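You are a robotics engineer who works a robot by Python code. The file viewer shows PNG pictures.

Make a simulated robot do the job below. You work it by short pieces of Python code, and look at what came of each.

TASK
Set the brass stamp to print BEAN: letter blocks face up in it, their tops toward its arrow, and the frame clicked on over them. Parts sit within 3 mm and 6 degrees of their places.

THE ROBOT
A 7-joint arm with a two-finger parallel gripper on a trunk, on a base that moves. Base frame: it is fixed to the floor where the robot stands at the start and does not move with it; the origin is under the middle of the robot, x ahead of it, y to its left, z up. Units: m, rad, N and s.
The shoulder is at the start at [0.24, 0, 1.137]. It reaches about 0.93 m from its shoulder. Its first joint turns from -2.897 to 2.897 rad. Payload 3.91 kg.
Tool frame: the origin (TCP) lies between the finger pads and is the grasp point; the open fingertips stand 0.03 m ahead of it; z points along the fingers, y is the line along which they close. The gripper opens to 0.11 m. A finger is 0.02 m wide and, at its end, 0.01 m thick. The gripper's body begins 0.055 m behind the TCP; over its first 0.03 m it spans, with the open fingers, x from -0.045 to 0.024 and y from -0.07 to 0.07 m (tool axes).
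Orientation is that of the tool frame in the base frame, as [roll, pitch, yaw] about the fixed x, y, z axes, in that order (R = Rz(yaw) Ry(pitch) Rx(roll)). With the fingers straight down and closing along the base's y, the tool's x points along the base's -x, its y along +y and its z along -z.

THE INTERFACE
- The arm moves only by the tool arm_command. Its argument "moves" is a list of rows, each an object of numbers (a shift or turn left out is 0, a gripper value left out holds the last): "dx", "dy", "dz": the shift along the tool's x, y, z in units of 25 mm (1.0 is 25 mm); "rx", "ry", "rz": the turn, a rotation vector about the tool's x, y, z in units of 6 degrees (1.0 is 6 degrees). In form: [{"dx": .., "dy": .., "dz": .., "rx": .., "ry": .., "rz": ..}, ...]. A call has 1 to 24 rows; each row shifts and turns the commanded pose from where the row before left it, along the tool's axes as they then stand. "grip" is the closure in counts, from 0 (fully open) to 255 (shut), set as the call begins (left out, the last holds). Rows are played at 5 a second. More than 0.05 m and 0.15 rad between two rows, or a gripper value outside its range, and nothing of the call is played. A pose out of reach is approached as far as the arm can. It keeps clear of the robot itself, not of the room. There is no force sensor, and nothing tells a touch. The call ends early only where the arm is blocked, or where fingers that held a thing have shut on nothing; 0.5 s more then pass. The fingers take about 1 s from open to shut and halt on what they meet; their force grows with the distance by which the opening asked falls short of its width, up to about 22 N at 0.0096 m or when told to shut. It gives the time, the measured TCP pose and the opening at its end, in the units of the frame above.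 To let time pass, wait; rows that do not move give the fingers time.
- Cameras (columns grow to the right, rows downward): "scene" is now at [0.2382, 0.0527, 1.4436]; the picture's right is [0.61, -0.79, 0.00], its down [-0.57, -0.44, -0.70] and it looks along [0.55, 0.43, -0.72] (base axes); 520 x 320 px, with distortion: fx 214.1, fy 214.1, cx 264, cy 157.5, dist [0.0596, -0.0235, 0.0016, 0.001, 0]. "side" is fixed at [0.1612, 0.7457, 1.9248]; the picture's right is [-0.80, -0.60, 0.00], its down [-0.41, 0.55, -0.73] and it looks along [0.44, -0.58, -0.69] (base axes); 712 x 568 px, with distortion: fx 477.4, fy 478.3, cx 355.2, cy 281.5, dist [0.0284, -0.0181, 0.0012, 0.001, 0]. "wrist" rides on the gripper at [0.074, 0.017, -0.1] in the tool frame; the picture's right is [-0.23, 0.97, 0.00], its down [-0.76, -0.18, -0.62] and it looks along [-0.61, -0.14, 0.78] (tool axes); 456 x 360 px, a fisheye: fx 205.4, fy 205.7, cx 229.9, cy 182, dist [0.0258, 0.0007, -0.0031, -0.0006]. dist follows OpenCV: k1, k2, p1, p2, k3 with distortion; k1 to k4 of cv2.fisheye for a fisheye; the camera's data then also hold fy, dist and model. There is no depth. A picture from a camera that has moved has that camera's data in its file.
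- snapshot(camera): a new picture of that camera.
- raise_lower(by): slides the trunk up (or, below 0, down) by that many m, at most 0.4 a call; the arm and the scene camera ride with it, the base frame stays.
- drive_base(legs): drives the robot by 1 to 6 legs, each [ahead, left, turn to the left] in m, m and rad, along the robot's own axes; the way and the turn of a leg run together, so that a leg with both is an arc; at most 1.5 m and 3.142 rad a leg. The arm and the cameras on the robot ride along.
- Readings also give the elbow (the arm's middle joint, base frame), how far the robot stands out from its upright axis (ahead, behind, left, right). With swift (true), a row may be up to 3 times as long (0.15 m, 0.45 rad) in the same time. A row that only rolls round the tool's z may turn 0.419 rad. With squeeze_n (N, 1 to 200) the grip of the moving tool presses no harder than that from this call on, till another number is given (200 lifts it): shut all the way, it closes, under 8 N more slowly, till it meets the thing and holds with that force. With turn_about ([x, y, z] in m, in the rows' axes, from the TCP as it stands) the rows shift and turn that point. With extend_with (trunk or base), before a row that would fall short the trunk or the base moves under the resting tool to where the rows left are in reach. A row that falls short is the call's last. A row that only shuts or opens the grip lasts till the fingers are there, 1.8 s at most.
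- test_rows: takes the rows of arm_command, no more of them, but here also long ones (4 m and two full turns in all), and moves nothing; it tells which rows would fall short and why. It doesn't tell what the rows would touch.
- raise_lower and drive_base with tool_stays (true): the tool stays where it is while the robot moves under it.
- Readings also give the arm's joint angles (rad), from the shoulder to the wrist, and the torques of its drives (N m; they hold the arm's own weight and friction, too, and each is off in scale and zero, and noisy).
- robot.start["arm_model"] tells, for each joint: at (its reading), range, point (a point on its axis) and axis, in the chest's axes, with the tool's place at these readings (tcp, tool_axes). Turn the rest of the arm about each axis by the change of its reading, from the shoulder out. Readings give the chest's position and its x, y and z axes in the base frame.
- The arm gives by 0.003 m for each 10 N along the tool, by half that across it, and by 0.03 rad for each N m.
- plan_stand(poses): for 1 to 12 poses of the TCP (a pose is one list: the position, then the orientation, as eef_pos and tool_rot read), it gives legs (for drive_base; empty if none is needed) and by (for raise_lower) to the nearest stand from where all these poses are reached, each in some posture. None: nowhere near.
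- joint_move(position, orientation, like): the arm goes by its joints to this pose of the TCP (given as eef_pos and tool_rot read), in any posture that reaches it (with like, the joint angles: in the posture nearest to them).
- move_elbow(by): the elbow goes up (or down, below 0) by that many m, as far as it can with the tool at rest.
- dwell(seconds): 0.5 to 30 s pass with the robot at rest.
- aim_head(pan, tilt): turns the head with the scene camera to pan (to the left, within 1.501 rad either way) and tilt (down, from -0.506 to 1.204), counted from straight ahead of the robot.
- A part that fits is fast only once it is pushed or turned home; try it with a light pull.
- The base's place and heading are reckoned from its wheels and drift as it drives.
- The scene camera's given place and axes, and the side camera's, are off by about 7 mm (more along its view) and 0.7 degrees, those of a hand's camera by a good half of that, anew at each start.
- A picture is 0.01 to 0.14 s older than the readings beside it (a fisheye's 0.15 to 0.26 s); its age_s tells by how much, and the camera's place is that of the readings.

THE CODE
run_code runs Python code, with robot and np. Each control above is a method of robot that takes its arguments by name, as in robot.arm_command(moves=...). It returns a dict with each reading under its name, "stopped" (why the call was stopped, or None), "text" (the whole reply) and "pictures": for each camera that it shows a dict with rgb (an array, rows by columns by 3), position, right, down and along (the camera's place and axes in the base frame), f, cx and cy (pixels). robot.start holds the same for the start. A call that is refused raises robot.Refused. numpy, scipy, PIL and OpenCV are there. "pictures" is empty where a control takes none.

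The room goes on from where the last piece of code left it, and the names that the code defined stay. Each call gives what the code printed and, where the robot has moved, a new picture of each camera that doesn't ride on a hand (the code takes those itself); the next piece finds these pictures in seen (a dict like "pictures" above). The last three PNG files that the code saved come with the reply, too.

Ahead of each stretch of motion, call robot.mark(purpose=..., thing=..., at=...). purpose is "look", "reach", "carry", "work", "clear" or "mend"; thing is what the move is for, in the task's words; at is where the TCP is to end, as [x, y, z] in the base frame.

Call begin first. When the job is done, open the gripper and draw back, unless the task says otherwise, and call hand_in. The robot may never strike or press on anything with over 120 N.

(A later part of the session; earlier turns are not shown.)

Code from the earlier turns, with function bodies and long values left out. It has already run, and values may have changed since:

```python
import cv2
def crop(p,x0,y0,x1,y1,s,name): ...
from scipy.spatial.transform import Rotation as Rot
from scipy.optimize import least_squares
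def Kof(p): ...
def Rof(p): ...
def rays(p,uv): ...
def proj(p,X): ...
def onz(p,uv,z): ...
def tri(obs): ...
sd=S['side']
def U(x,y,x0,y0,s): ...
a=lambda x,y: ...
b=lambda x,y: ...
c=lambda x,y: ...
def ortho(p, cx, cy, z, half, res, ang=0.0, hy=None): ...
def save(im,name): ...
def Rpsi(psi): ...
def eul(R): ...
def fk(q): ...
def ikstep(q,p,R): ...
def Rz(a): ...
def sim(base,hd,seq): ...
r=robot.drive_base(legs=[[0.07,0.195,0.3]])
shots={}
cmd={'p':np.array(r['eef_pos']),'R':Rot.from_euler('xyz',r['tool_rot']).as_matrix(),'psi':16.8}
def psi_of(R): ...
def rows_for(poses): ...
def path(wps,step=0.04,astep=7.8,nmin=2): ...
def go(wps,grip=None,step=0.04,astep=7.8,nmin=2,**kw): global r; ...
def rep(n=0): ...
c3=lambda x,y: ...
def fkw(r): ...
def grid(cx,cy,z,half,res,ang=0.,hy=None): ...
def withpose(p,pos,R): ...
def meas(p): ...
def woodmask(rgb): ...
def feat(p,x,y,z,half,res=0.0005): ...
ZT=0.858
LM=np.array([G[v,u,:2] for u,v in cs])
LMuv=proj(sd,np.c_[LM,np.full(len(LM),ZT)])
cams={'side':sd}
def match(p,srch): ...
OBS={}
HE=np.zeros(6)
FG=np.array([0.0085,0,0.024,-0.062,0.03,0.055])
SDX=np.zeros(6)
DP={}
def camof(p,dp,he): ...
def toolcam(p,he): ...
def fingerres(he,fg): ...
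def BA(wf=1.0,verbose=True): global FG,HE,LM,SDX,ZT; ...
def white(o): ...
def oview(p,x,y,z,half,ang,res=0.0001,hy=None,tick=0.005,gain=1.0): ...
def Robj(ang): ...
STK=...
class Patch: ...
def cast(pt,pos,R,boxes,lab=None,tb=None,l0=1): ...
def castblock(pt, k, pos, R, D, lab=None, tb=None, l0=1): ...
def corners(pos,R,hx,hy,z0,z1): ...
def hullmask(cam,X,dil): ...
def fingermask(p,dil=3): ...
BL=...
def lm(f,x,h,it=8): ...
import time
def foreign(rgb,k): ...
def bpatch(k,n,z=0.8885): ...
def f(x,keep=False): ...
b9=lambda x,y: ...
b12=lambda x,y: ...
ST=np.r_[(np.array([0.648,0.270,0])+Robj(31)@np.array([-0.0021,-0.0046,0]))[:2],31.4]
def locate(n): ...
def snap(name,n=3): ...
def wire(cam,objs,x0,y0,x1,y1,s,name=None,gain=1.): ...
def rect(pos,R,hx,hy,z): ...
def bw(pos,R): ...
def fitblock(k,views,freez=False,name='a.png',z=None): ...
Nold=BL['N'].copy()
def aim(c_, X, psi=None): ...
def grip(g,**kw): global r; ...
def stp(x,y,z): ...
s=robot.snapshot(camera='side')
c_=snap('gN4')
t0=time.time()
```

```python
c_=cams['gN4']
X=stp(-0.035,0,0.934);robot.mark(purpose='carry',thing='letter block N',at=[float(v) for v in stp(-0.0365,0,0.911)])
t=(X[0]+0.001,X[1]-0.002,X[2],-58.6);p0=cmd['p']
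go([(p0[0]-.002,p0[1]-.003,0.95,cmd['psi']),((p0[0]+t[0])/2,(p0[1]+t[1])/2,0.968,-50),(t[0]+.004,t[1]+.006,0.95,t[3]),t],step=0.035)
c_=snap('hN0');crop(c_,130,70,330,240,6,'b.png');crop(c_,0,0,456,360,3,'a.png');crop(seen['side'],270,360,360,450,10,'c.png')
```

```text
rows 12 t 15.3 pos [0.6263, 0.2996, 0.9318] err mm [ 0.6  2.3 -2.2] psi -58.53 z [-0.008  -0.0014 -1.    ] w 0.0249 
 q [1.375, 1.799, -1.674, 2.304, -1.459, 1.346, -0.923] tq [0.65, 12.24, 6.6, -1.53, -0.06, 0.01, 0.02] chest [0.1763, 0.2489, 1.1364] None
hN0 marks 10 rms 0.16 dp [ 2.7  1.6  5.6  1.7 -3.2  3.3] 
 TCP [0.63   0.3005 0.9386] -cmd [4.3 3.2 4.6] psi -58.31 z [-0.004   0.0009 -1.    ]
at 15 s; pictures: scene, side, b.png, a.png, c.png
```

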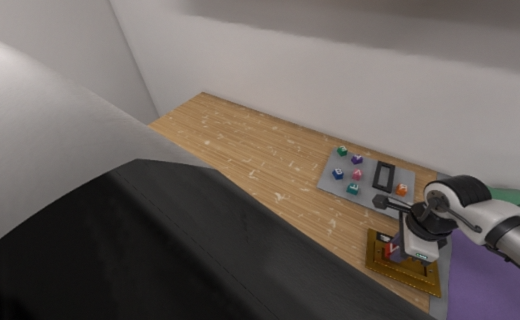

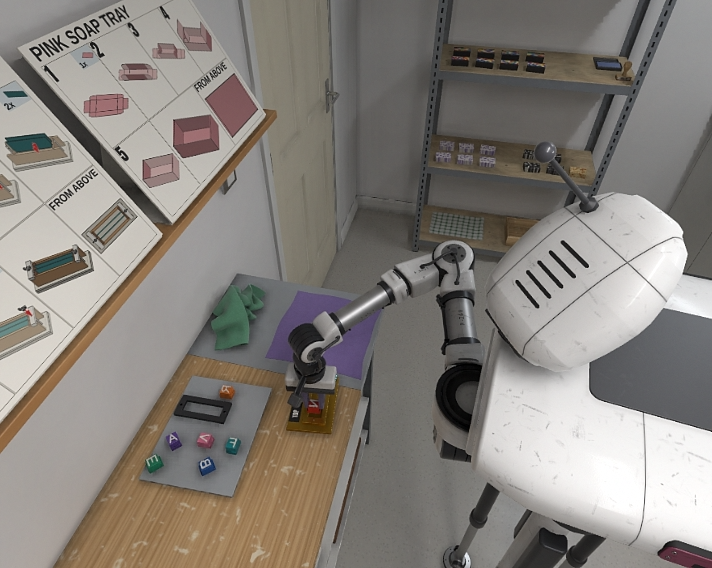

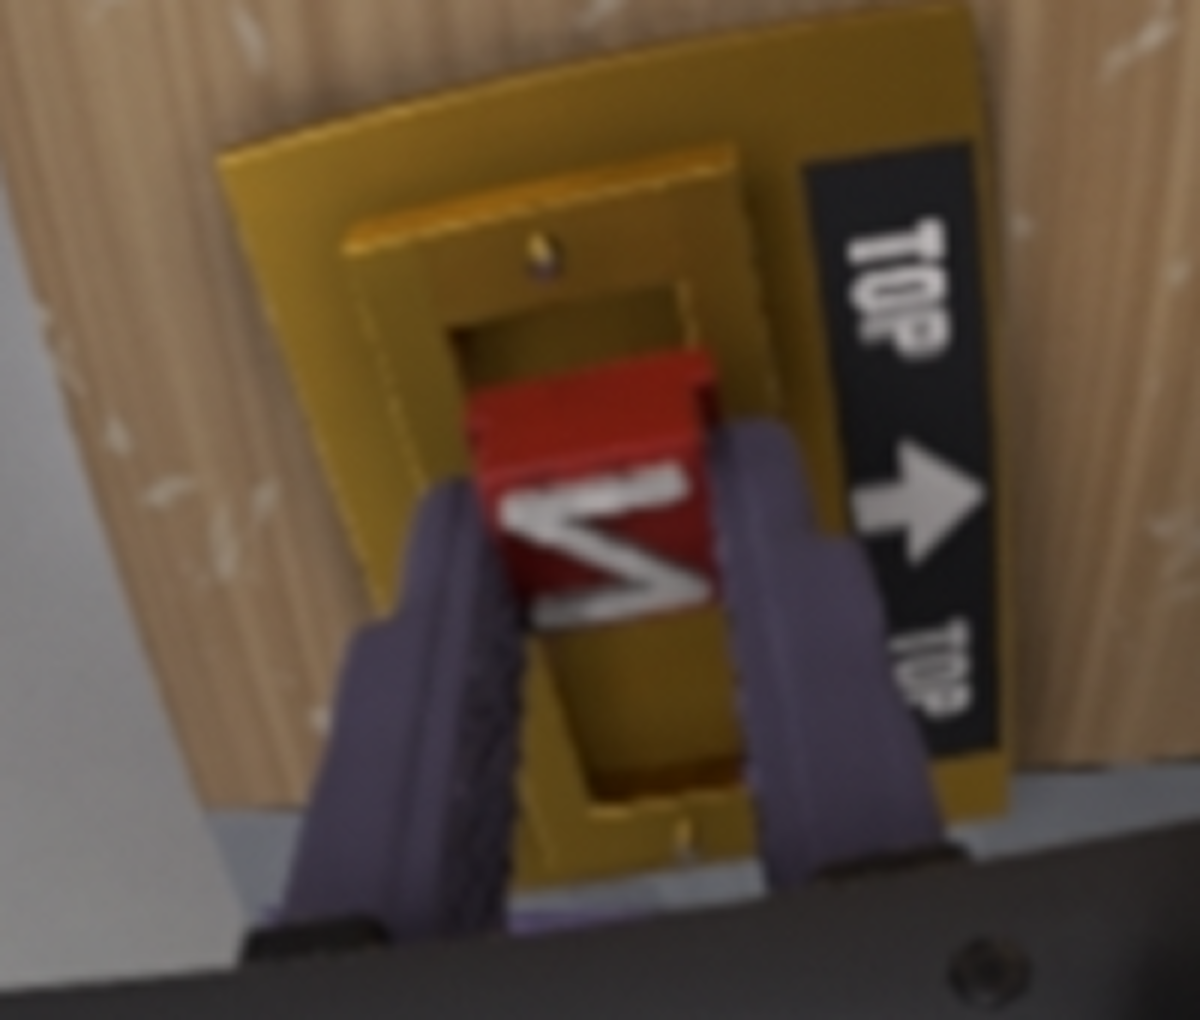

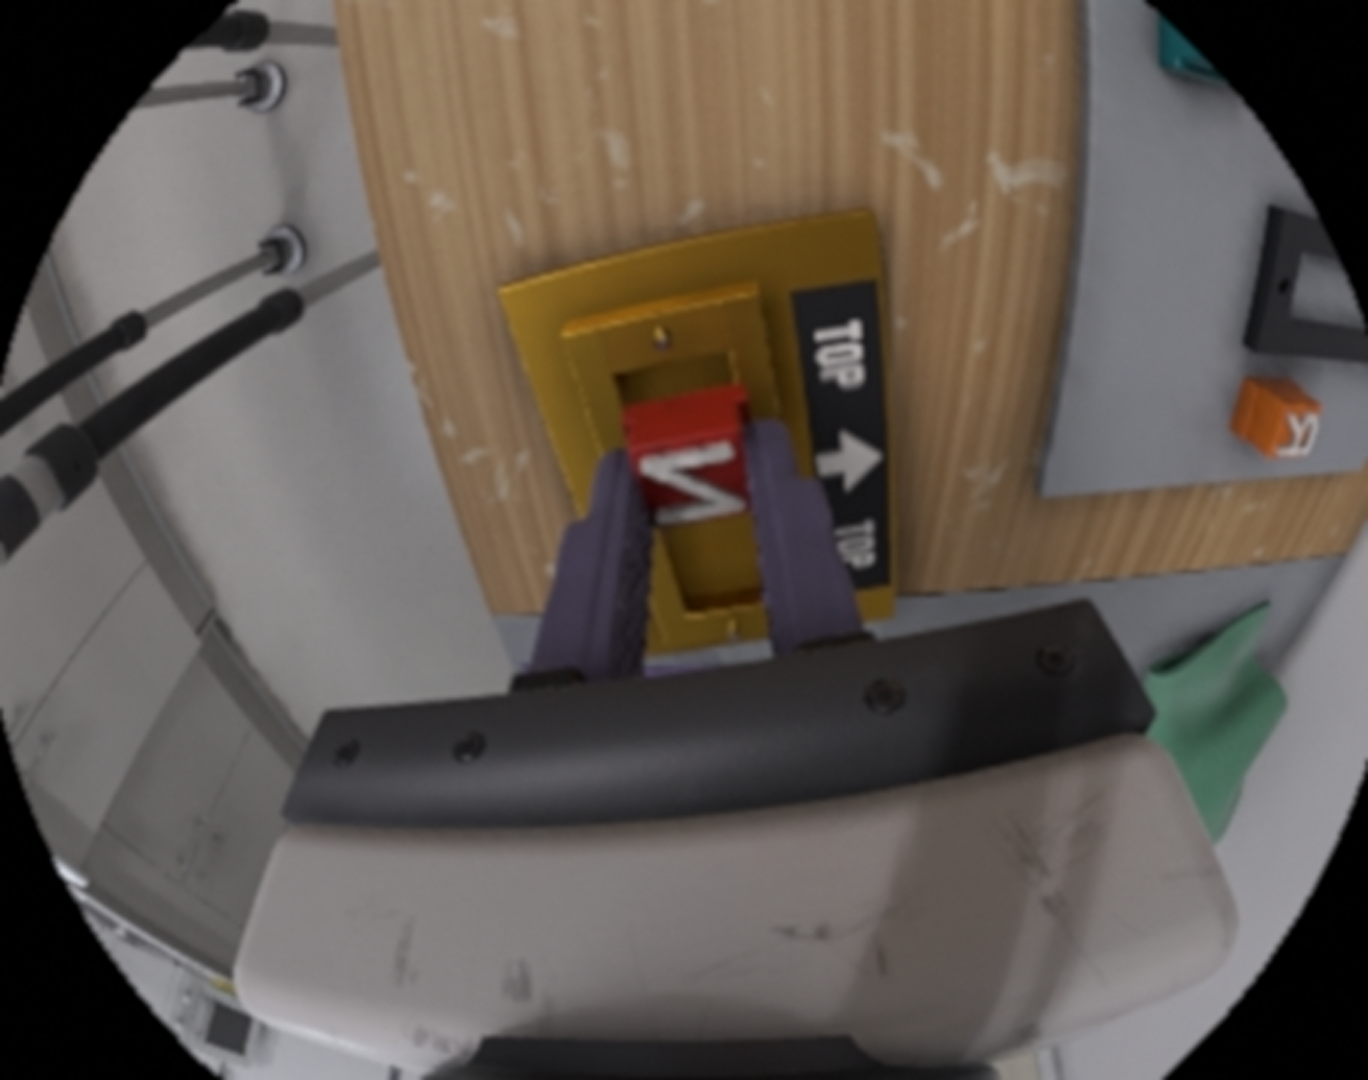

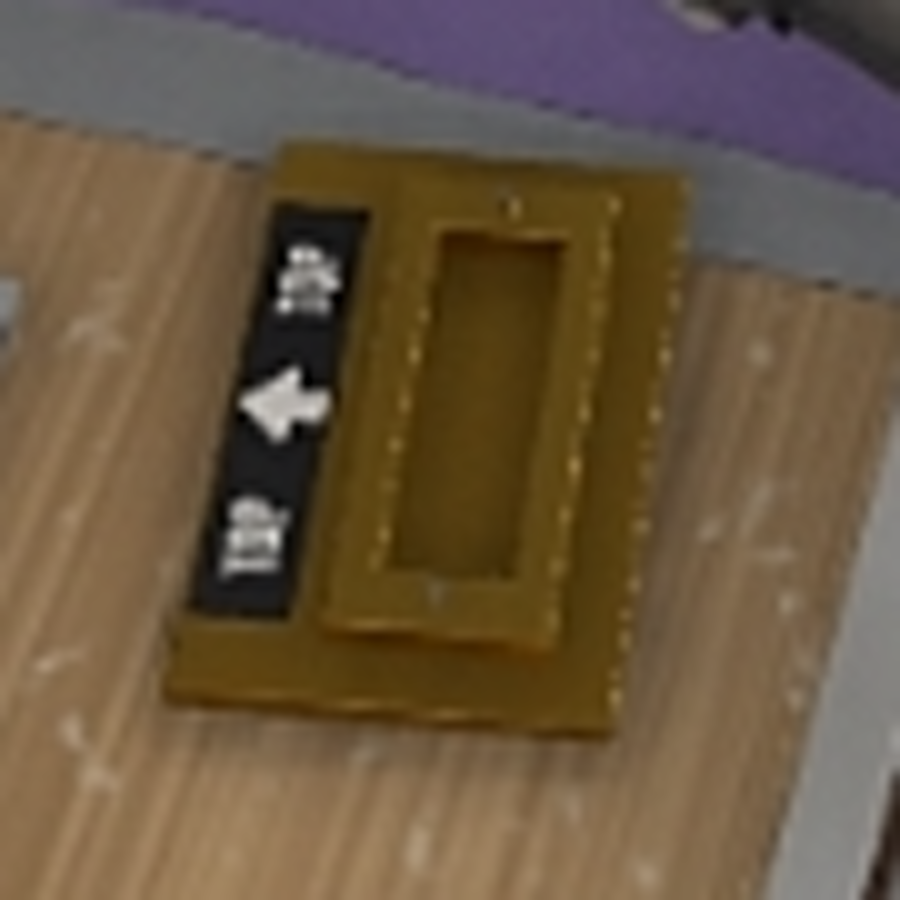

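```python
AL=np.zeros(18)
def BA(verbose=True):
    global HE,FG,SDX,LM,AL
    names=list(OBS);ref=np.array([0.78,0.58,0.91])
    def unpack(x): return x[:6],x[6:12],x[12:18],x[18],x[19:37],x[37:37+6*len(names)].reshape(-1,6),x[37+6*len(names):].reshape(-1,2)
    def sidec(s): return withpose(sd,sd['position']+s[:3],Rot.from_rotvec(s[3:]).as_matrix()@Rof(sd))
    sA=np.array([[.004]*3,[.004]*3,[.015,.015,.004],[.01]*3,[.01]*3,[.01]*3]).ravel()
    def res(x,show=False):
        he,fg,s,dz,A,dp,L=unpack(x);X=np.c_[L,np.full(len(L),ZT)]
        o=[A/sA,he[:3]/0.003,he[3:]/0.006,[(fg[0]-0.009)/0.001,fg[1]/0.0005,(fg[2]-0.024)/0.001],s[:3]/0.012,s[3:]/0.012,(fingerres(he,fg)/np.array([1]*5+[.4]*4)[:,None]).ravel(),(proj(sidec(s),X)-LMuv).ravel()/0.2]
        for n,d in zip(names,dp):
            dd=d-A.reshape(6,3)@(shots[n]['tcp']-ref)-[0,0,dz,0,0,0];o+=[dd[:3]/0.0009,dd[3:]/0.002]
            if OBS[n]:
                e=proj(camof(shots[n],d,he),X[[i for i,_ in OBS[n]]])-np.array([u for _,u in OBS[n]])
                if show: print(n,len(e),'rms',np.sqrt((e**2).mean()).round(2),'dp',np.round(d*1000,1),np.round(dd*1000,1))
                e=e.ravel()/0.2;o.append(np.sign(e)*np.sqrt(4*np.log1p(e*e/4)))
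        return np.concatenate(o)
    x0=np.r_[HE,FG,SDX,0,AL,np.concatenate([DP.get(n,np.zeros(6)) for n in names]),LM.ravel()]
    so=least_squares(res,x0,x_scale=0.001,max_nfev=15);HE,FG,SDX,dz,AL,dp,LM=unpack(so.x)
    sg=np.sqrt(np.diag(np.linalg.pinv(so.jac.T@so.jac)))
    for n,d in zip(names,dp): DP[n]=d;cams[n]=camof(shots[n],d,HE)
    cams['side']=sidec(SDX)
    if verbose:
        res(so.x,True);print('HE',HE*1000,'\n sg',sg[:6]*1000,'\nFG',FG,'side',SDX,'dz',dz,'\n',AL.reshape(6,3))
# more marks near the stamp
G=grid(0.65,0.35,ZT,0.2,0.0005);f_,m=feat(cams['hN0'],0.65,0.35,ZT,0.2);m2=feat(cams['side'],0.65,0.35,ZT,0.2)[1]
mm=cv2.erode((m&m2).astype(np.uint8),np.ones((60,60)))
cs=cv2.goodFeaturesToTrack(f_,40,0.02,36,mask=mm,blockSize=21).reshape(-1,2).astype(int)
new=np.array([G[v,u,:2] for u,v in cs]);new=new[[np.linalg.norm(LM-q,axis=1).min()>0.015 for q in new]];print(len(new))
LMuv=np.vstack([LMuv,proj(cams['side'],np.c_[new,np.full(len(new),ZT)])]);LM=np.vstack([LM,new])
for n in OBS: OBS[n]=match(cams[n],0.003)
BA()
save(np.vstack([oview(cams[n],ST[0],ST[1],0.873,0.09,ST[2],0.000125,hy=0.035,gain=1.5) for n in ('s2','side','hN0')]),'c.png')
```

```text
4
s1 53 rms 0.17 dp [-1.7 -0.8  1.  -0.3  0.3  0.8] [-0.4  0.6 -1.3  0.4  0.6  0.2]
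s2 36 rms 0.13 dp [-1.7 -2.6  1.6 -1.4  1.2 -2.1] [-1.  -1.8 -0.8 -1.1  2.4 -2.6]
s3 43 rms 0.13 dp [-0.  -0.8  1.3 -1.1  1.5  2.2] [ 0.2 -0.8  1.8 -1.   0.8  2.2]
gN0 20 rms 0.1 dp [-0.3  0.4 -0.9 -1.1  1.6 -1.8] [-0.3  0.3 -0.8 -1.1  1.5 -1.8]
gN1 15 rms 0.04 dp [-0.9  1.6 -0.6  0.  -0.7  0.3] [-1.   1.6 -0.7 -0.  -0.7  0.3]
gN2 15 rms 0.15 dp [ 1.  -0.6  0.2  0.2  0.1 -0.7] [ 0.9 -0.6  0.   0.1  0.1 -0.7]
gN4 16 rms 0.05 dp [ 0.5  0.3 -0.3  0.2 -0.7  0.1] [ 0.5  0.2 -0.4  0.2 -0.7  0.2]
hN0 16 rms 0.08 dp [ 0.6 -0.4  5.6  0.2 -6.2  2.7] [ 1.1  0.4  2.2  0.4 -3.6  2.1]
HE [  4.5114  -1.4194  -2.4669  -2.2933   0.853  -10.0054] 
 sg [0.7564 0.3539 1.2394 1.0077 1.2448 2.3896] 
FG [ 0.0091  0.0005  0.0233 -0.0628  0.0245  0.0449] side [ 0.007  -0.0001  0.0033  0.0064  0.0066 -0.0027] dz 9.875853179786455e-05 
 [[ 0.001   0.0007 -0.0034]
 [ 0.0013  0.0022 -0.0018]
 [ 0.0016 -0.0133 -0.005 ]
 [ 0.0007 -0.     -0.0018]
 [ 0.0023  0.0086  0.0097]
 [-0.001  -0.0017 -0.0005]]
at 15 s; pictures: c.png
```

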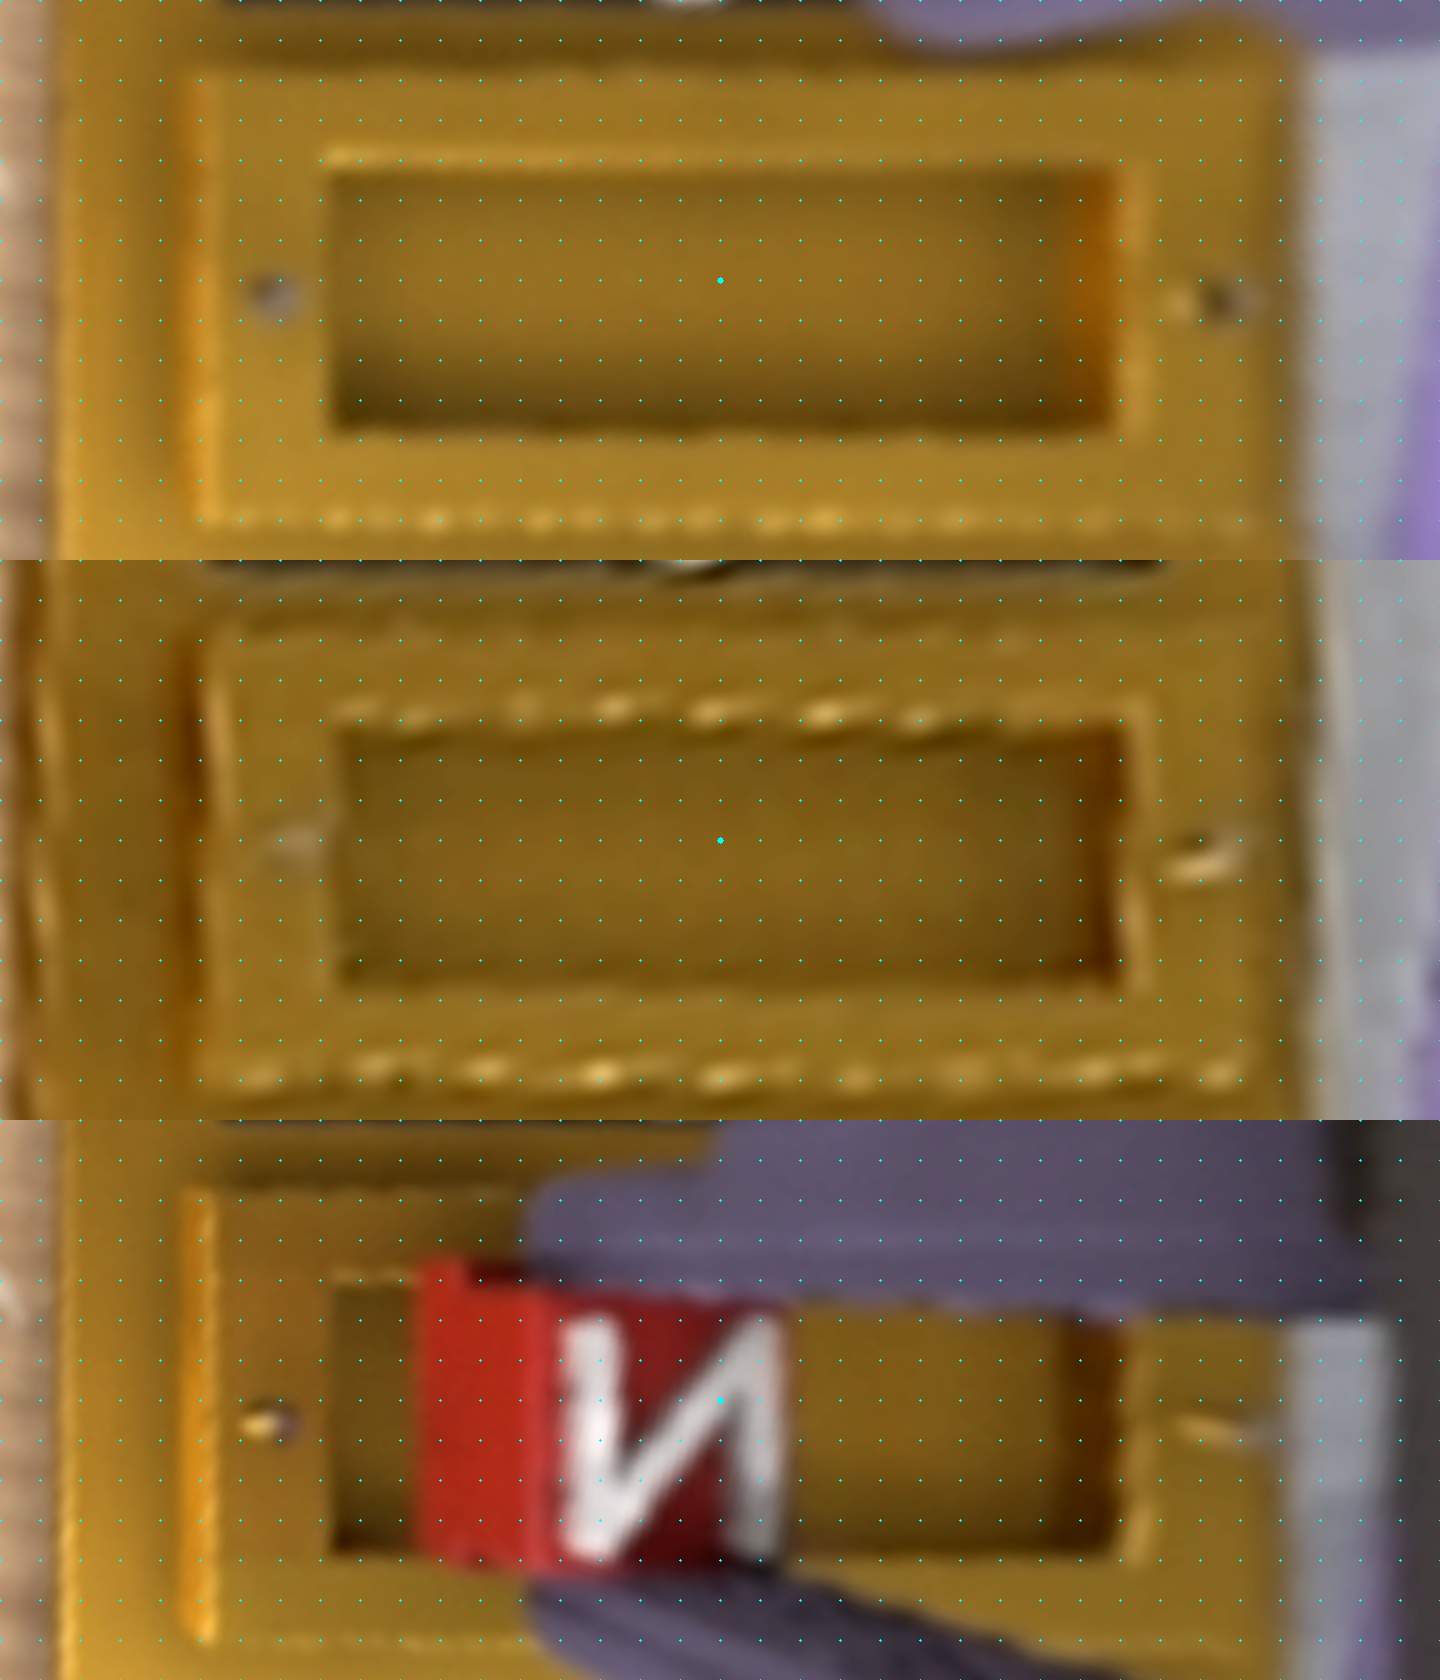

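```python
def resid(s,lab,lum=0.4,keep=False):
    lab=lab.reshape(s.h*s.ss,s.w*s.ss);A=[];reg=[];uu,vv=[g.ravel() for g in np.meshgrid(np.linspace(-1,1,s.w),np.linspace(-1,1,s.h))]
    for l in np.nonzero(np.bincount(lab.ravel()))[0]:
        a_=cv2.GaussianBlur(cv2.resize((lab==l).astype(np.float32),(s.w,s.h),interpolation=cv2.INTER_AREA),(0,0),s.sig).ravel()
        u=uu-(a_@uu)/a_.sum();v=vv-(a_@vv)/a_.sum();A+=[a_,a_*u,a_*v];reg+=[.05,.1,.1]
    A=np.array(A,float).T;m=s.m.ravel();Y=s.img.reshape(-1,3);mu=Y[m].mean(0);Am=A[m]
    C=np.linalg.solve(Am.T@Am+np.diag(reg),Am.T@(Y[m]-mu));e=Am@C+mu-Y[m]
    if keep: s.syn=(A@C+mu).reshape(s.h,s.w,3)
    L=e.mean(1,keepdims=True);return (e-L+lum*L).ravel()
Patch.resid=resid
def castblock(pt,k,pos,R,D,lab=None,tb=None,l0=1): # pos = centre of the letter face
    W,L,l,H,h1,hl,a_,b_,sw,ch=D/1000
    lab,tb,o,d=cast(pt,pos,R,[((-W/2,-L/2,-H+.002),(W/2,L/2,-H+h1)),((-W/2,-l/2,-H+h1),(W/2,l/2,-hl)),((-W/2+ch,-L/2+ch,-H),(W/2-ch,L/2-ch,-H+.002))],lab,tb,l0)
    lab[(lab==l0+3)|(lab==l0+6)]=l0;lab[lab==l0+7]=l0+1
    for zz in (0,-hl*0.6):
        t=(zz-o[2])/d[2];x=o[0]+t*d[0];y=o[1]+t*d[1];ii=np.nonzero((abs(x)<.012)&(abs(y)<.014)&(t<=tb))[0];Q=np.c_[x[ii],y[ii]];hit=np.zeros(len(ii),bool)
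        for pl in STK[k]:
            pl=np.array(pl)*[a_,b_]
            for u,v in zip(pl[:-1],pl[1:]):
                tt=np.clip((Q-u)@(v-u)/((v-u)@(v-u)),0,1);hit|=((Q-u-tt[:,None]*(v-u))**2).sum(1)<(sw/2)**2
        lab[ii[hit]]=l0+6;tb[ii[hit]]=t[ii[hit]]
    return lab,tb
ZL=0.8895
Nn=BL['N'].copy();BL['N']=Nold.copy()
PT=[('N',0,bpatch('N',n)) for n in ('s3','s2','side')];BL['N']=Nn
PT+=[('N',1,bpatch('N',n)) for n in ('gN0','gN1')]+[('B',2,bpatch('B',n)) for n in ('s3','s2','gN0','gN1')]+[('E',3,bpatch('E',n)) for n in ('s3','gN4','side')]
def f(x,keep=False):
    o=[]
    for k,i,pt in PT:
        v=x[11+3*i:][:3];o.append(pt.resid(castblock(pt,k,np.r_[v[:2],x[10]]/1000,Robj(v[2]),x[:10])[0],lum=0.4,keep=keep))
    return np.concatenate(o)
t0=time.time()
x,e=lm(f,np.r_[23.8,32,26,28,11,1.5,7.4,9.2,3.4,1.0,889.5,np.concatenate([v*[1000,1000,1] for v in (Nold,Nn,BL['B'],BL['E'])])],0.25,8);print(x,e,time.time()-t0)
f(x,True);xfit=x
ims=[pt.show(250) for k,i,pt in PT];save(np.hstack(ims[:6]),'a.png');save(np.hstack(ims[6:]),'b.png')
```

```text
[  22.8203   32.0653   24.7533   29.5435   13.8263    1.9876    7.464     9.2677    3.4503    1.1845  890.8661  771.0267  599.5267   47.1782
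  794.1131  579.1553   47.0175  732.3328  548.7878 -114.0964  833.7168  615.1067   72.4409] 4.336248682920997 73.55980730056763
at 15 s; pictures: a.png, b.png
```

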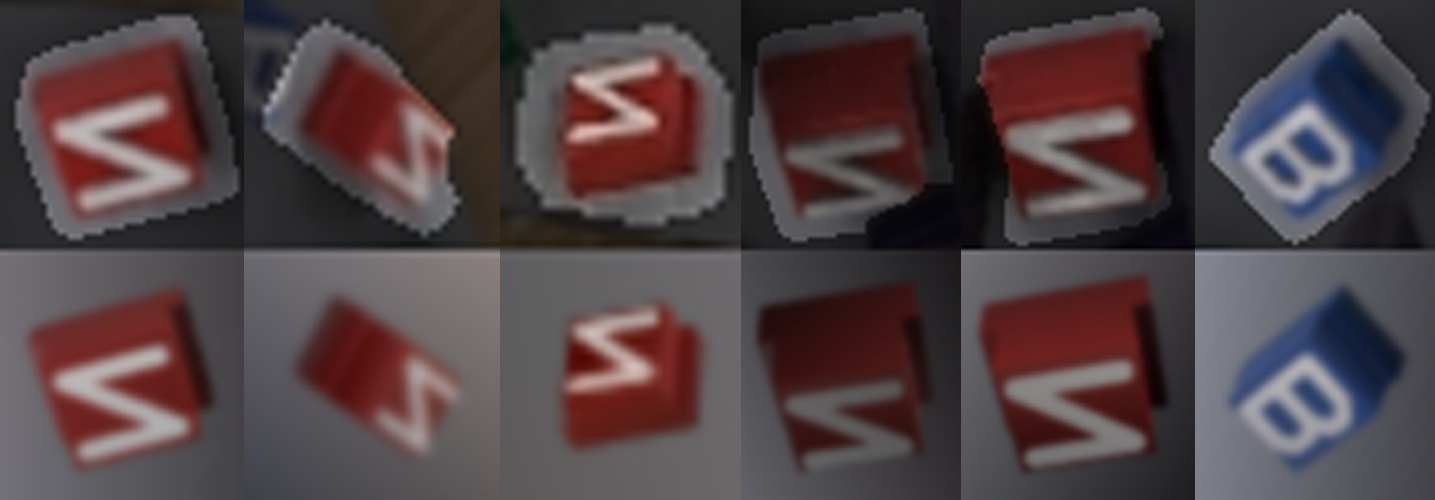

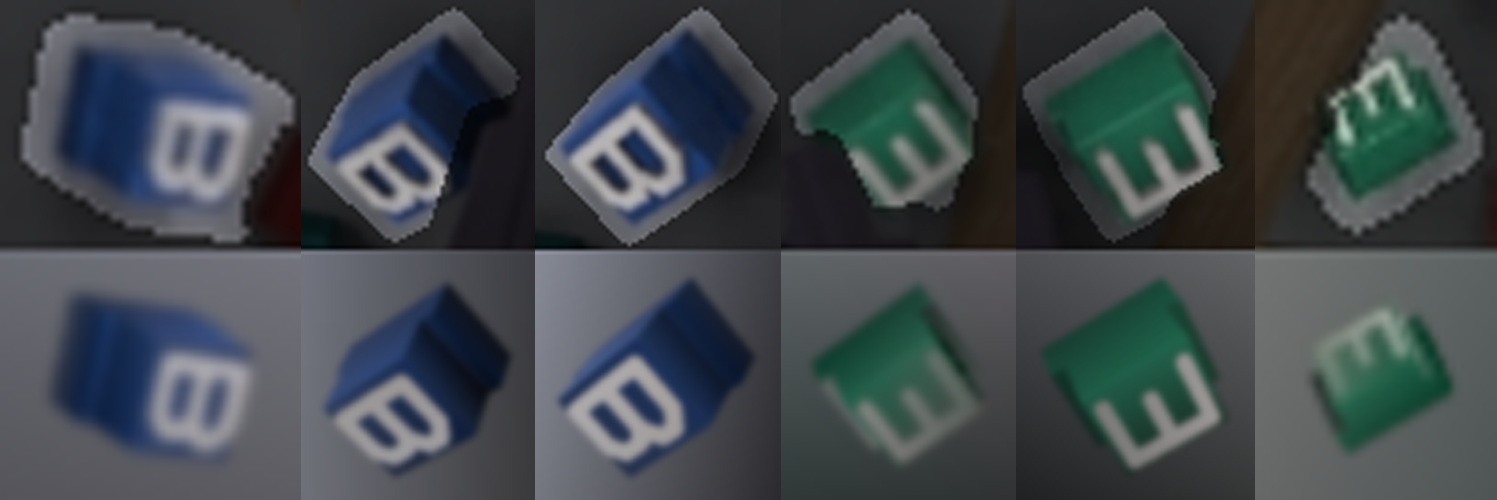

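```python
D=np.array([23.3,32,25.4,29.0,13,1.9,7.45,9.25,3.45,1.1]);ZL=0.8906
BL['B']=xfit[17:20]/[1000,1000,1];BL['E']=xfit[20:23]/[1000,1000,1]
ST=np.r_[stp(0.0007,-0.0024,0)[:2],31.15];ZR=0.8733
def prof(cam,x0,x1,y0,y1,z,axis):
    xs=np.arange(x0,x1+1e-9,0.1);ys=np.arange(y0,y1+1e-9,0.1);xx,yy=np.meshgrid(xs,ys)
    X=np.r_[ST[:2],z]+np.c_[xx.ravel(),yy.ravel(),0*xx.ravel()]/1000@Robj(ST[2]).T
    uv=proj(cam,X).reshape(*xx.shape,2).astype(np.float32);o=cv2.remap(cam['rgb'].astype(np.float32),uv[...,0],uv[...,1],cv2.INTER_CUBIC)
    return (xs,o.mean(0)) if axis=='x' else (ys,o.mean(1))
from scipy.ndimage import gaussian_filter1d as gf
def edge(cam,x0,x1,y0,y1,z,axis,sg,wt=(1,1,0)):
    s_,o=prof(cam,x0,x1,y0,y1,z,axis);g=sg*gf(o@np.array(wt,float),4,order=1,mode='nearest');return round(float(s_[g.argmax()]),1)
for n in ('s2','side','hN0'):
    cc=cams[n]
    print(n,'left',edge(cc,-53,-45,-14,14,ZR,'x',-1),'right',edge(cc,45,53,-14,10,ZR,'x',1),'near',[edge(cc,u,u+8,-21,-13,ZR,'y',-1) for u in (-47,-15,15,25,35)],'far',[edge(cc,u,u+8,13,21,ZR,'y',1) for u in (-47,-15,15,35)])
def inhand(k,n,zt,x0=(0,0,0),free=False,name='a.png'):
    p=shots[n];tc=toolcam(p,HE);Rb=np.diag([-1.,1,-1]);w_=p['width']/2+0.0005
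    X=corners(np.array([x0[0]/1000,0,zt]),Rb,.012,.016,-.029,0);pt=Patch(tc,X,mask=hullmask(tc,X,3),sig=0.95)
    lab0,tb0,_,_=cast(pt,np.zeros(3),np.eye(3),[((-.009,w_,-.05),(.009,w_+.009,.03)),((-.009,-w_-.009,-.05),(.009,-w_,.03))],l0=20)
    def pose(x): return np.array([x[0]/1000,x[1]/1000,zt+(x[3]/1000 if free else 0)]),Rot.from_euler('zy',[x[2],x[4] if free else 0],degrees=True).as_matrix()@Rb
    def f(x,keep=False): return pt.resid(castblock(pt,k,*pose(x),D,lab0.copy(),tb0.copy())[0],keep=keep)
    x,e=lm(f,np.r_[x0,[0,0] if free else []],0.25,10);f(x,True);print('in hand',k,x,round(e,2),'zt',round(zt,4))
    if name: save(pt.show(450),name)
    return pose(x)
def rel(c_,H):
    pos=c_['T']+c_['TR']@H[0];R=c_['TR']@H[1];bot=pos+R@[0,0,-D[3]/1000];Rs=Robj(ST[2])
    v=Rs.T@(bot-np.r_[ST[:2],ZR])*1000;e=Rot.from_matrix(Rs.T@R).as_rotvec(degrees=True);print('bottom in stamp mm',v.round(2),'rot deg',e.round(2));return v,e
zt=cams['gN4']['T'][2]-ZL
inhand('N','gN4',zt,name=None);inhand('N','hN0',zt,free=True,name=None)
HB=inhand('N','hN0',zt);rel(cams['hN0'],HB)
```

```text
s2 left -49.8 right 48.5 near [-16.7, -16.9, -16.9, -17.0, -16.9] far [16.1, 16.1, 16.4, 16.7]
side left -49.0 right 49.2 near [-16.4, -16.6, -16.3, -16.2, -16.0] far [16.2, 17.6, 16.7, 16.4]
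hN0 left -49.6 right 49.3 near [-17.3, -20.7, -17.2, -17.2, -16.9] far [16.5, 15.1, 20.5, 14.4]
in hand N [ 2.4997 -0.8757  0.7137] 3.77 zt 0.0177
in hand N [ 2.4041 -0.8128  0.0554  0.1303  0.7105] 3.95 zt 0.0177
in hand N [ 2.4939 -0.7884  0.0415] 3.98 zt 0.0177
bottom in stamp mm [-35.92   3.72  18.59] rot deg [-0.07  0.    0.47]
at 15 s; pictures: a.png
```

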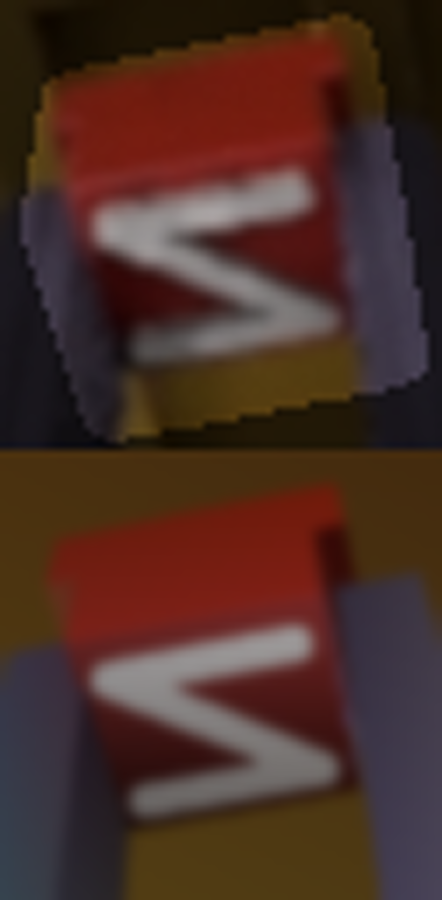

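```python
for nm,(u,v) in {'TOP':(-0.037,0.048),'arrow':(0,0.048)}.items():
    X=stp(u,v,0);zs=np.arange(0.858,0.874,0.00025);C=np.array([np.corrcoef([ortho(cams[n],X[0],X[1],z,0.011,0.00025,np.radians(ST[2])).min(2).astype(float).ravel() for n in ('hN0','s2','side','s1')])[0,1:] for z in zs]);print(nm,zs[C.argmax(0)],C.max(0))
def shift(c_,v,tgt,dpsi=0):
    d=Robj(ST[2])@(np.array(tgt)-v)/1000;return (*(c_['cmd']['p']+d),c_['cmd']['psi']+dpsi)
c_=cams['hN0'];v,e=rel(c_,HB)
go([shift(c_,v,(-35.8,-0.2,3.5),-0.45)],step=0.012)
c_=snap('hN1');HB=inhand('N','hN1',zt,(2.5,-.8,0),name=None);v,e=rel(c_,HB)
def stw(): return [rect(np.r_[ST[:2],ZR],Robj(ST[2]),.0495,.017,0)]
def showrel(c_,name='a.png'):
    pos=c_['T']+c_['TR']@HB[0];R=c_['TR']@HB[1]
    save(np.hstack([wire(c_,[],175,90,285,220,7,gain=1.3),wire(c_,stw()+[rect(pos,R,.0117,.016,-.029)],175,90,285,220,7,gain=1.3)]),name)
showrel(c_)
```

```text
TOP [0.866  0.869  0.8642] [0.971  0.9503 0.8678]
arrow [0.8632 0.8585 0.8655] [0.9774 0.9729 0.9387]
bottom in stamp mm [-35.92   3.72  18.59] rot deg [-0.07  0.    0.47]
rows 3 t 16.1 pos [0.6228, 0.296, 0.9205] err mm [0.4 0.8 1.6] psi -59.05 z [-0.0075 -0.0022 -1.    ] w 0.0249 
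 q [1.377, 1.787, -1.705, 2.314, -1.492, 1.332, -0.908] tq [1.1, 10.94, 4.86, -1.65, -0.13, 0.0, 0.0] chest [0.176, 0.2488, 1.1365] None
hN1 marks 15 rms 0.15 dp [ 0.9 -0.8  4.6  0.4  0.4  8.7] 
 TCP [0.6242 0.2948 0.9247] -cmd [ 1.8 -0.4  5.8] psi -58.5 z [-0.0072 -0.0028 -1.    ]
in hand N [ 2.5 -0.8  0. ] 4.0 zt 0.0177
bottom in stamp mm [-34.64  -1.7    4.76] rot deg [-0.44  0.08  0.35]
at 16 s; pictures: scene, side, a.png
```

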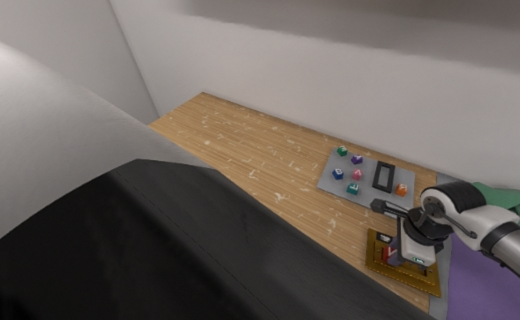

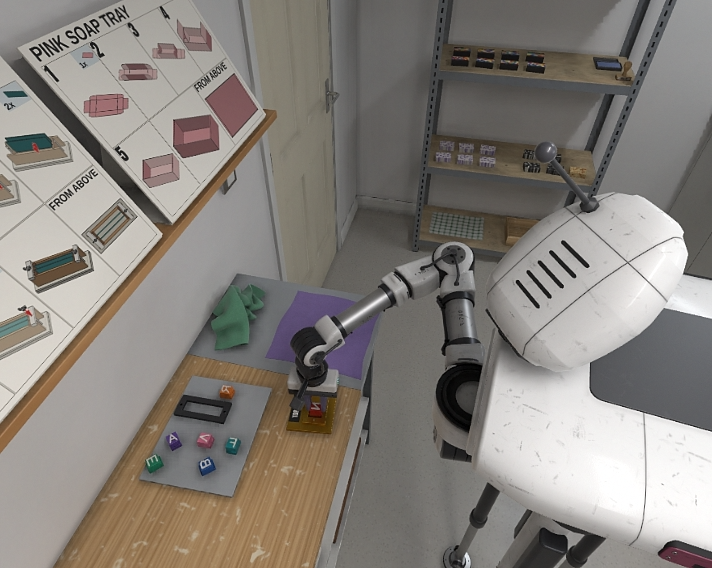

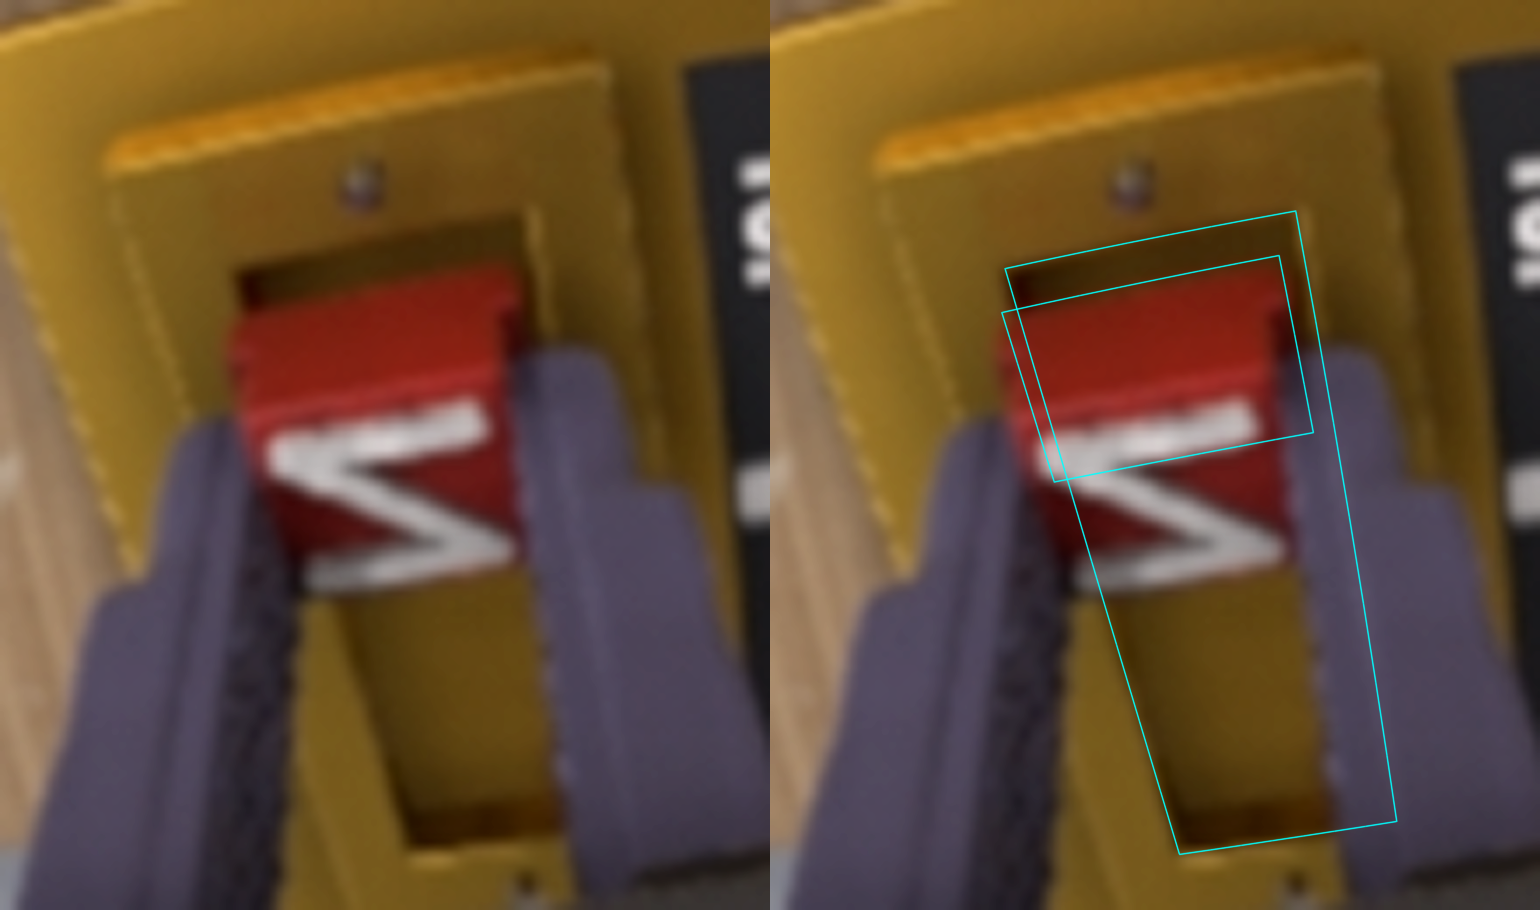

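```python
ZLAB=0.865
def feat2(p,x,y,z,half,res=0.0004):
    G=grid(x,y,z,half,res);uv=proj(p,G.reshape(-1,3)).reshape(*G.shape[:2],2).astype(np.float32)
    o=cv2.remap(p['rgb'],uv[...,0],uv[...,1],cv2.INTER_CUBIC);g=np.log(o[...,1:].mean(2).astype(np.float32)+5)
    if 'bad' not in p:
        yy,xx=np.mgrid[:360,:456];p['bad']=(fingermask(p,4)|(np.hypot(xx-230,yy-182)>225)).astype(np.uint8)
    return cv2.GaussianBlur(g,(0,0),1.5)-cv2.GaussianBlur(g,(0,0),8),cv2.remap(p['bad'],uv[...,0],uv[...,1],cv2.INTER_NEAREST,borderValue=1)==0
ref=cams['hN0']
G=grid(0.65,0.33,ZT,0.17,0.0005);f_,m=feat(ref,0.65,0.33,ZT,0.17);mm=cv2.erode(m.astype(np.uint8),np.ones((40,40)))
cs=cv2.goodFeaturesToTrack(f_,30,0.02,24,mask=mm,blockSize=15).reshape(-1,2).astype(int)
SL=np.array([G[v,u] for u,v in cs]+[stp(u,0.048,ZLAB) for u in (-0.058,-0.042,-0.03,-0.005,0.005,0.03,0.042,0.058)]+[stp(-0.058,0.037,ZLAB)]);print(len(SL))
def match2(p,srch):
    out=[];k=int(round(srch/0.0004));h=0.008+k*0.0004
    for x,y,z in SL:
        T,m0=feat2(ref,x,y,z,h);T=T[k:-k,k:-k];I,m=feat2(p,x,y,z,h)
        if not (m&m0)[k:-k,k:-k].all(): continue
        C=cv2.matchTemplate(I,T,cv2.TM_CCOEFF_NORMED);v,u=np.unravel_index(C.argmax(),C.shape)
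        if C.max()<0.8 or min(u,v)<1 or max(u,v)>=len(C)-1: continue
        g=np.array([C[v,u+1]-C[v,u-1],C[v+1,u]-C[v-1,u]])/2;hx=(C[v+1,u+1]+C[v-1,u-1]-C[v+1,u-1]-C[v-1,u+1])/4
        H=np.array([[C[v,u+1]+C[v,u-1]-2*C[v,u],hx],[hx,C[v+1,u]+C[v-1,u]-2*C[v,u]]]);du,dv=np.clip(-np.linalg.solve(H,g),-1,1)
        out.append(((x,y,z),proj(p,[x-(v+dv-k)*0.0004,y-(u+du-k)*0.0004,z])[0]))
    return out
def locate2(n,extra=None):
    p=shots[n];d0=np.array([0.0007,-0.0005,0.005,0,-0.003,0.004]);dp=d0.copy()
    yy,xx=np.mgrid[:360,:456];bad=fingermask(p,4)|(np.hypot(xx-230,yy-182)>225)
    p['bad']=(bad if extra is None else bad|extra).astype(np.uint8)
    for srch in (0.006,0.0016):
        o=match2(camof(p,dp,HE),srch);X=np.array([x for x,_ in o]);uv=np.array([u for _,u in o])
        def res(d):
            e=(proj(camof(p,d,HE),X)-uv).ravel()/0.1
            return np.r_[(d-d0)[:3]/0.002,(d-d0)[3:]/0.005,np.sign(e)*np.sqrt(4*np.log1p(e*e/4))]
        dp=least_squares(lambda d:np.r_[(d-d0)/0.003,(proj(camof(p,d,HE),X)-uv).ravel()/0.2],dp,x_scale=0.001,loss='soft_l1').x
        dp=least_squares(res,dp,x_scale=0.001).x
    DP[n]=dp;c_=cams[n]=camof(p,dp,HE)
    print(n,'marks',len(o),'rms',np.sqrt(((proj(c_,X)-uv)**2).mean()).round(2),'dp',(dp*1000).round(1),'\n TCP',c_['T'],'-cmd(stamp axes)',(Robj(ST[2]).T@(c_['T']-p['cmd']['p'])*1000).round(1),'psi',psi_of(c_['TR']).round(2))
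    return c_
def take(name,n=3):
    L=[robot.snapshot(camera='wrist')['pictures']['wrist'] for i in range(n)]
    p=dict(L[-1]);p['rgb']=np.mean([x['rgb'] for x in L],0).round().astype(np.uint8)
    p['tcp']=np.array(r['eef_pos']);p['R']=Rot.from_euler('xyz',r['tool_rot']).as_matrix();p['width']=r['width'];p['r']={k:v for k,v in r.items() if k!='pictures'};p['cmd']=dict(cmd);shots[name]=p
def snap2(name,extra=None): take(name);return locate2(name,extra)
locate2('hN0');c_=locate2('hN1');v,e=rel(c_,HB)
go([shift(c_,v,(-35.8,-0.2,1.5),-0.3)],step=0.012)
c_=snap2('hN2');v,e=rel(c_,HB);showrel(c_)
```

```text
39
hN0 marks 33 rms 0.01 dp [ 0.7 -0.4  5.7  0.2 -6.1  2.7] 
 TCP [0.6279 0.2986 0.9386] -cmd(stamp axes) [0.1 2.5 4.6] psi -58.34
hN1 marks 28 rms 0.07 dp [ 1.  -0.8  4.6  0.3  1.9  8.3] 
 TCP [0.6244 0.2948 0.9247] -cmd(stamp axes) [1.3 1.4 5.8] psi -58.53
bottom in stamp mm [-34.6   -1.65   4.72] rot deg [-0.52  0.11  0.32]
rows 2 t 16.9 pos [0.6226, 0.2963, 0.9219] err mm [-0.5 -0.7  6.2] psi -59.28 z [-0.0028 -0.0063 -1.    ] w 0.0249 
 q [1.374, 1.789, -1.707, 2.314, -1.497, 1.332, -0.894] tq [0.22, 9.78, 3.91, -0.03, 0.29, -0.76, 0.08] chest [0.1756, 0.2485, 1.1366] None
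hN2 marks 28 rms 0.08 dp [-0.3 -2.2 -0.7 -1.7  4.9  3.6] 
 TCP [0.6233 0.2945 0.9204] -cmd(stamp axes) [ 2.2 -1.1  4.7] psi -59.04
bottom in stamp mm [-34.76  -2.81   0.46] rot deg [-0.61 -0.09 -0.19]
at 17 s; pictures: scene, side, a.png
```

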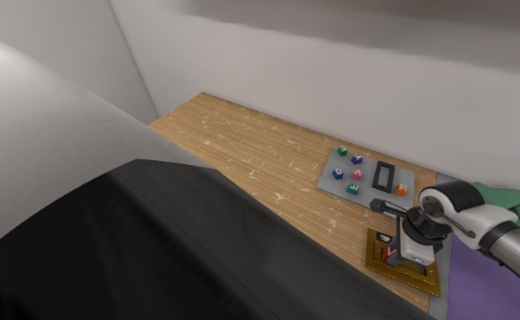

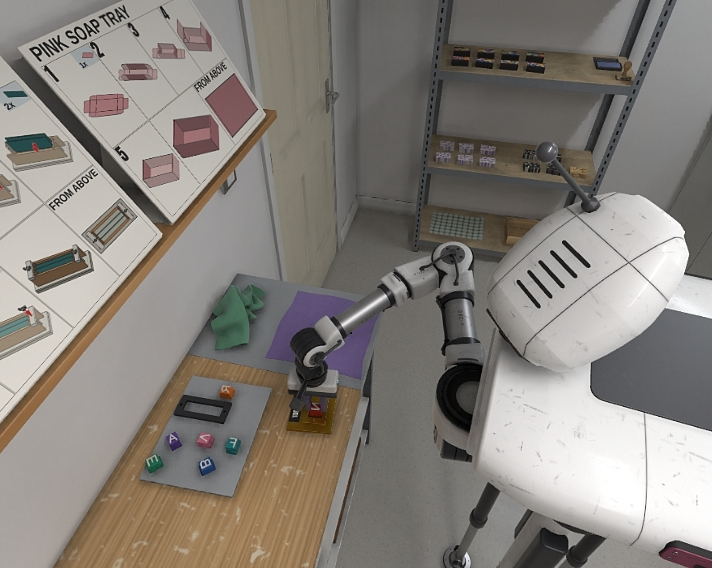

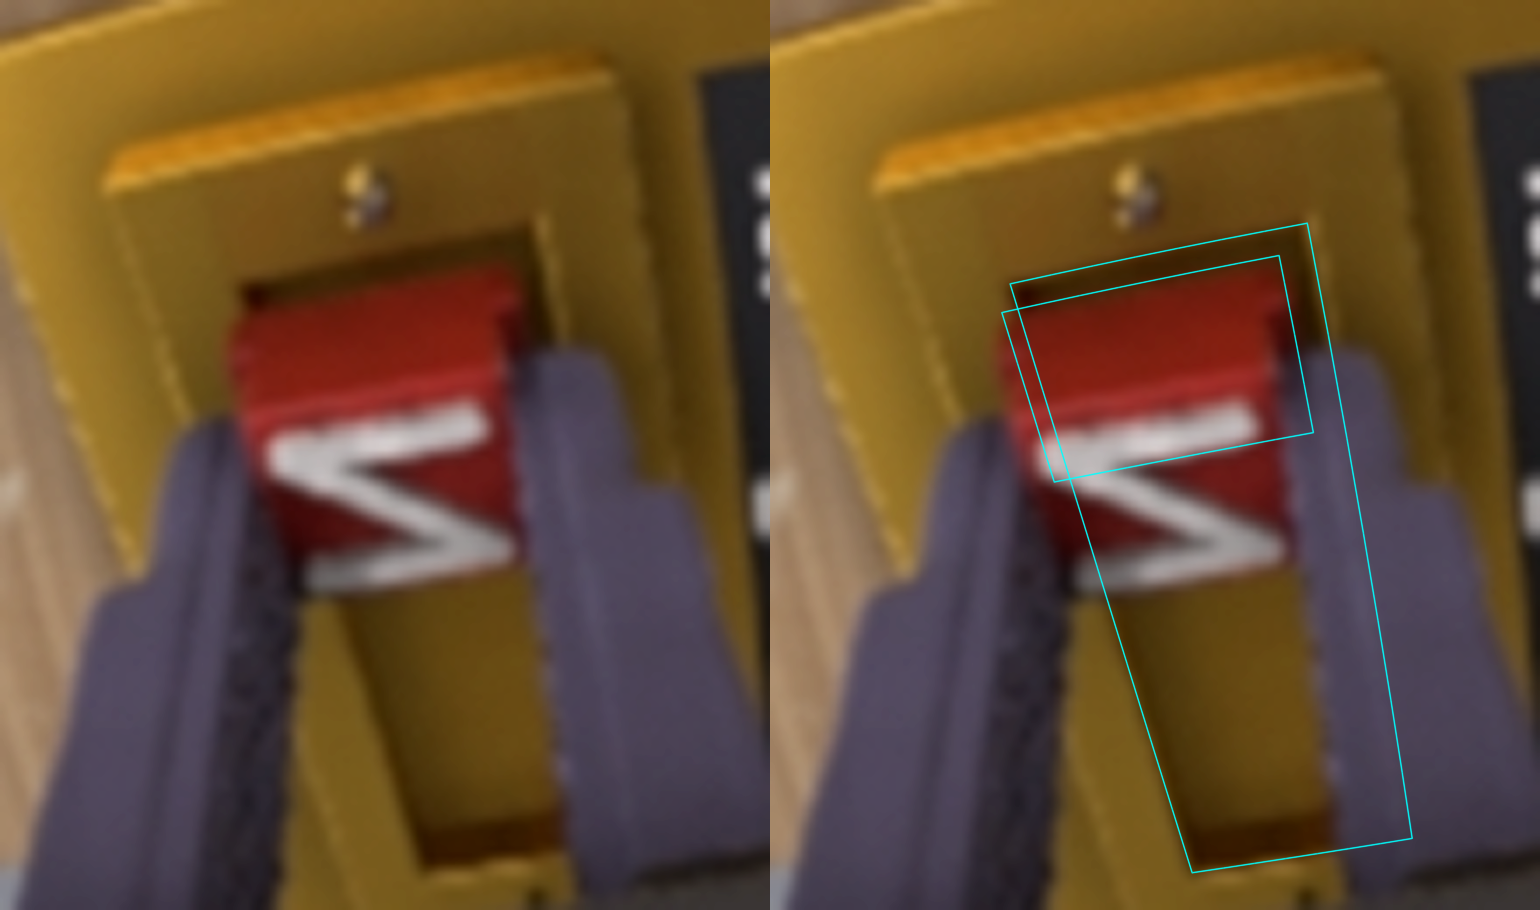

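```python
def go(wps,grip=None,step=0.04,astep=7.8,nmin=2,settle=2,**kw):
    global r
    Q=path(wps,step,astep,nmin);Q=np.vstack([Q]+[Q[-1:]]*settle)
    for i in range(0,len(Q),24):
        q=Q[i:i+24];rows=rows_for([(x[:3],Rpsi(x[3])) for x in q])
        if grip is not None: kw['grip']=int(grip)
        r=robot.arm_command(moves=rows,**kw)
        cmd.update(p=q[-1,:3].copy(),R=Rpsi(q[-1,3]),psi=q[-1,3])
        if r['stopped']: print('STOPPED',r['text']);break
    rep(len(Q))
d=Robj(ST[2])@np.array([0.3,1.8,7.5])/1000
go([(*(cmd['p']+d),cmd['psi']+0.2)],step=0.012)
c_=snap2('hN3');HB=inhand('N','hN3',zt,(2.5,-.8,0),name=None);v,e=rel(c_,HB);showrel(c_)
```

```text
rows 4 t 17.7 pos [0.6246, 0.2998, 0.9234] err mm [-0.2  2.2  0.2] psi -58.88 z [-0.007  -0.0031 -1.    ] w 0.0249 
 q [1.37, 1.791, -1.698, 2.309, -1.487, 1.333, -0.904] tq [0.8, 11.97, 6.44, -1.84, -0.01, -0.05, -0.01] chest [0.1762, 0.2489, 1.1363] None
hN3 marks 31 rms 0.07 dp [-0.5 -2.3 -0.5  0.4  0.5 -2.7] 
 TCP [0.6255 0.2965 0.9233] -cmd(stamp axes) [1.3 0.1 0.1] psi -59.02
in hand N [ 2.4154 -0.7871 -0.227 ] 4.23 zt 0.0177
bottom in stamp mm [-35.36   0.44   3.35] rot deg [-0.33  0.03  0.05]
at 18 s; pictures: scene, side, a.png
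```

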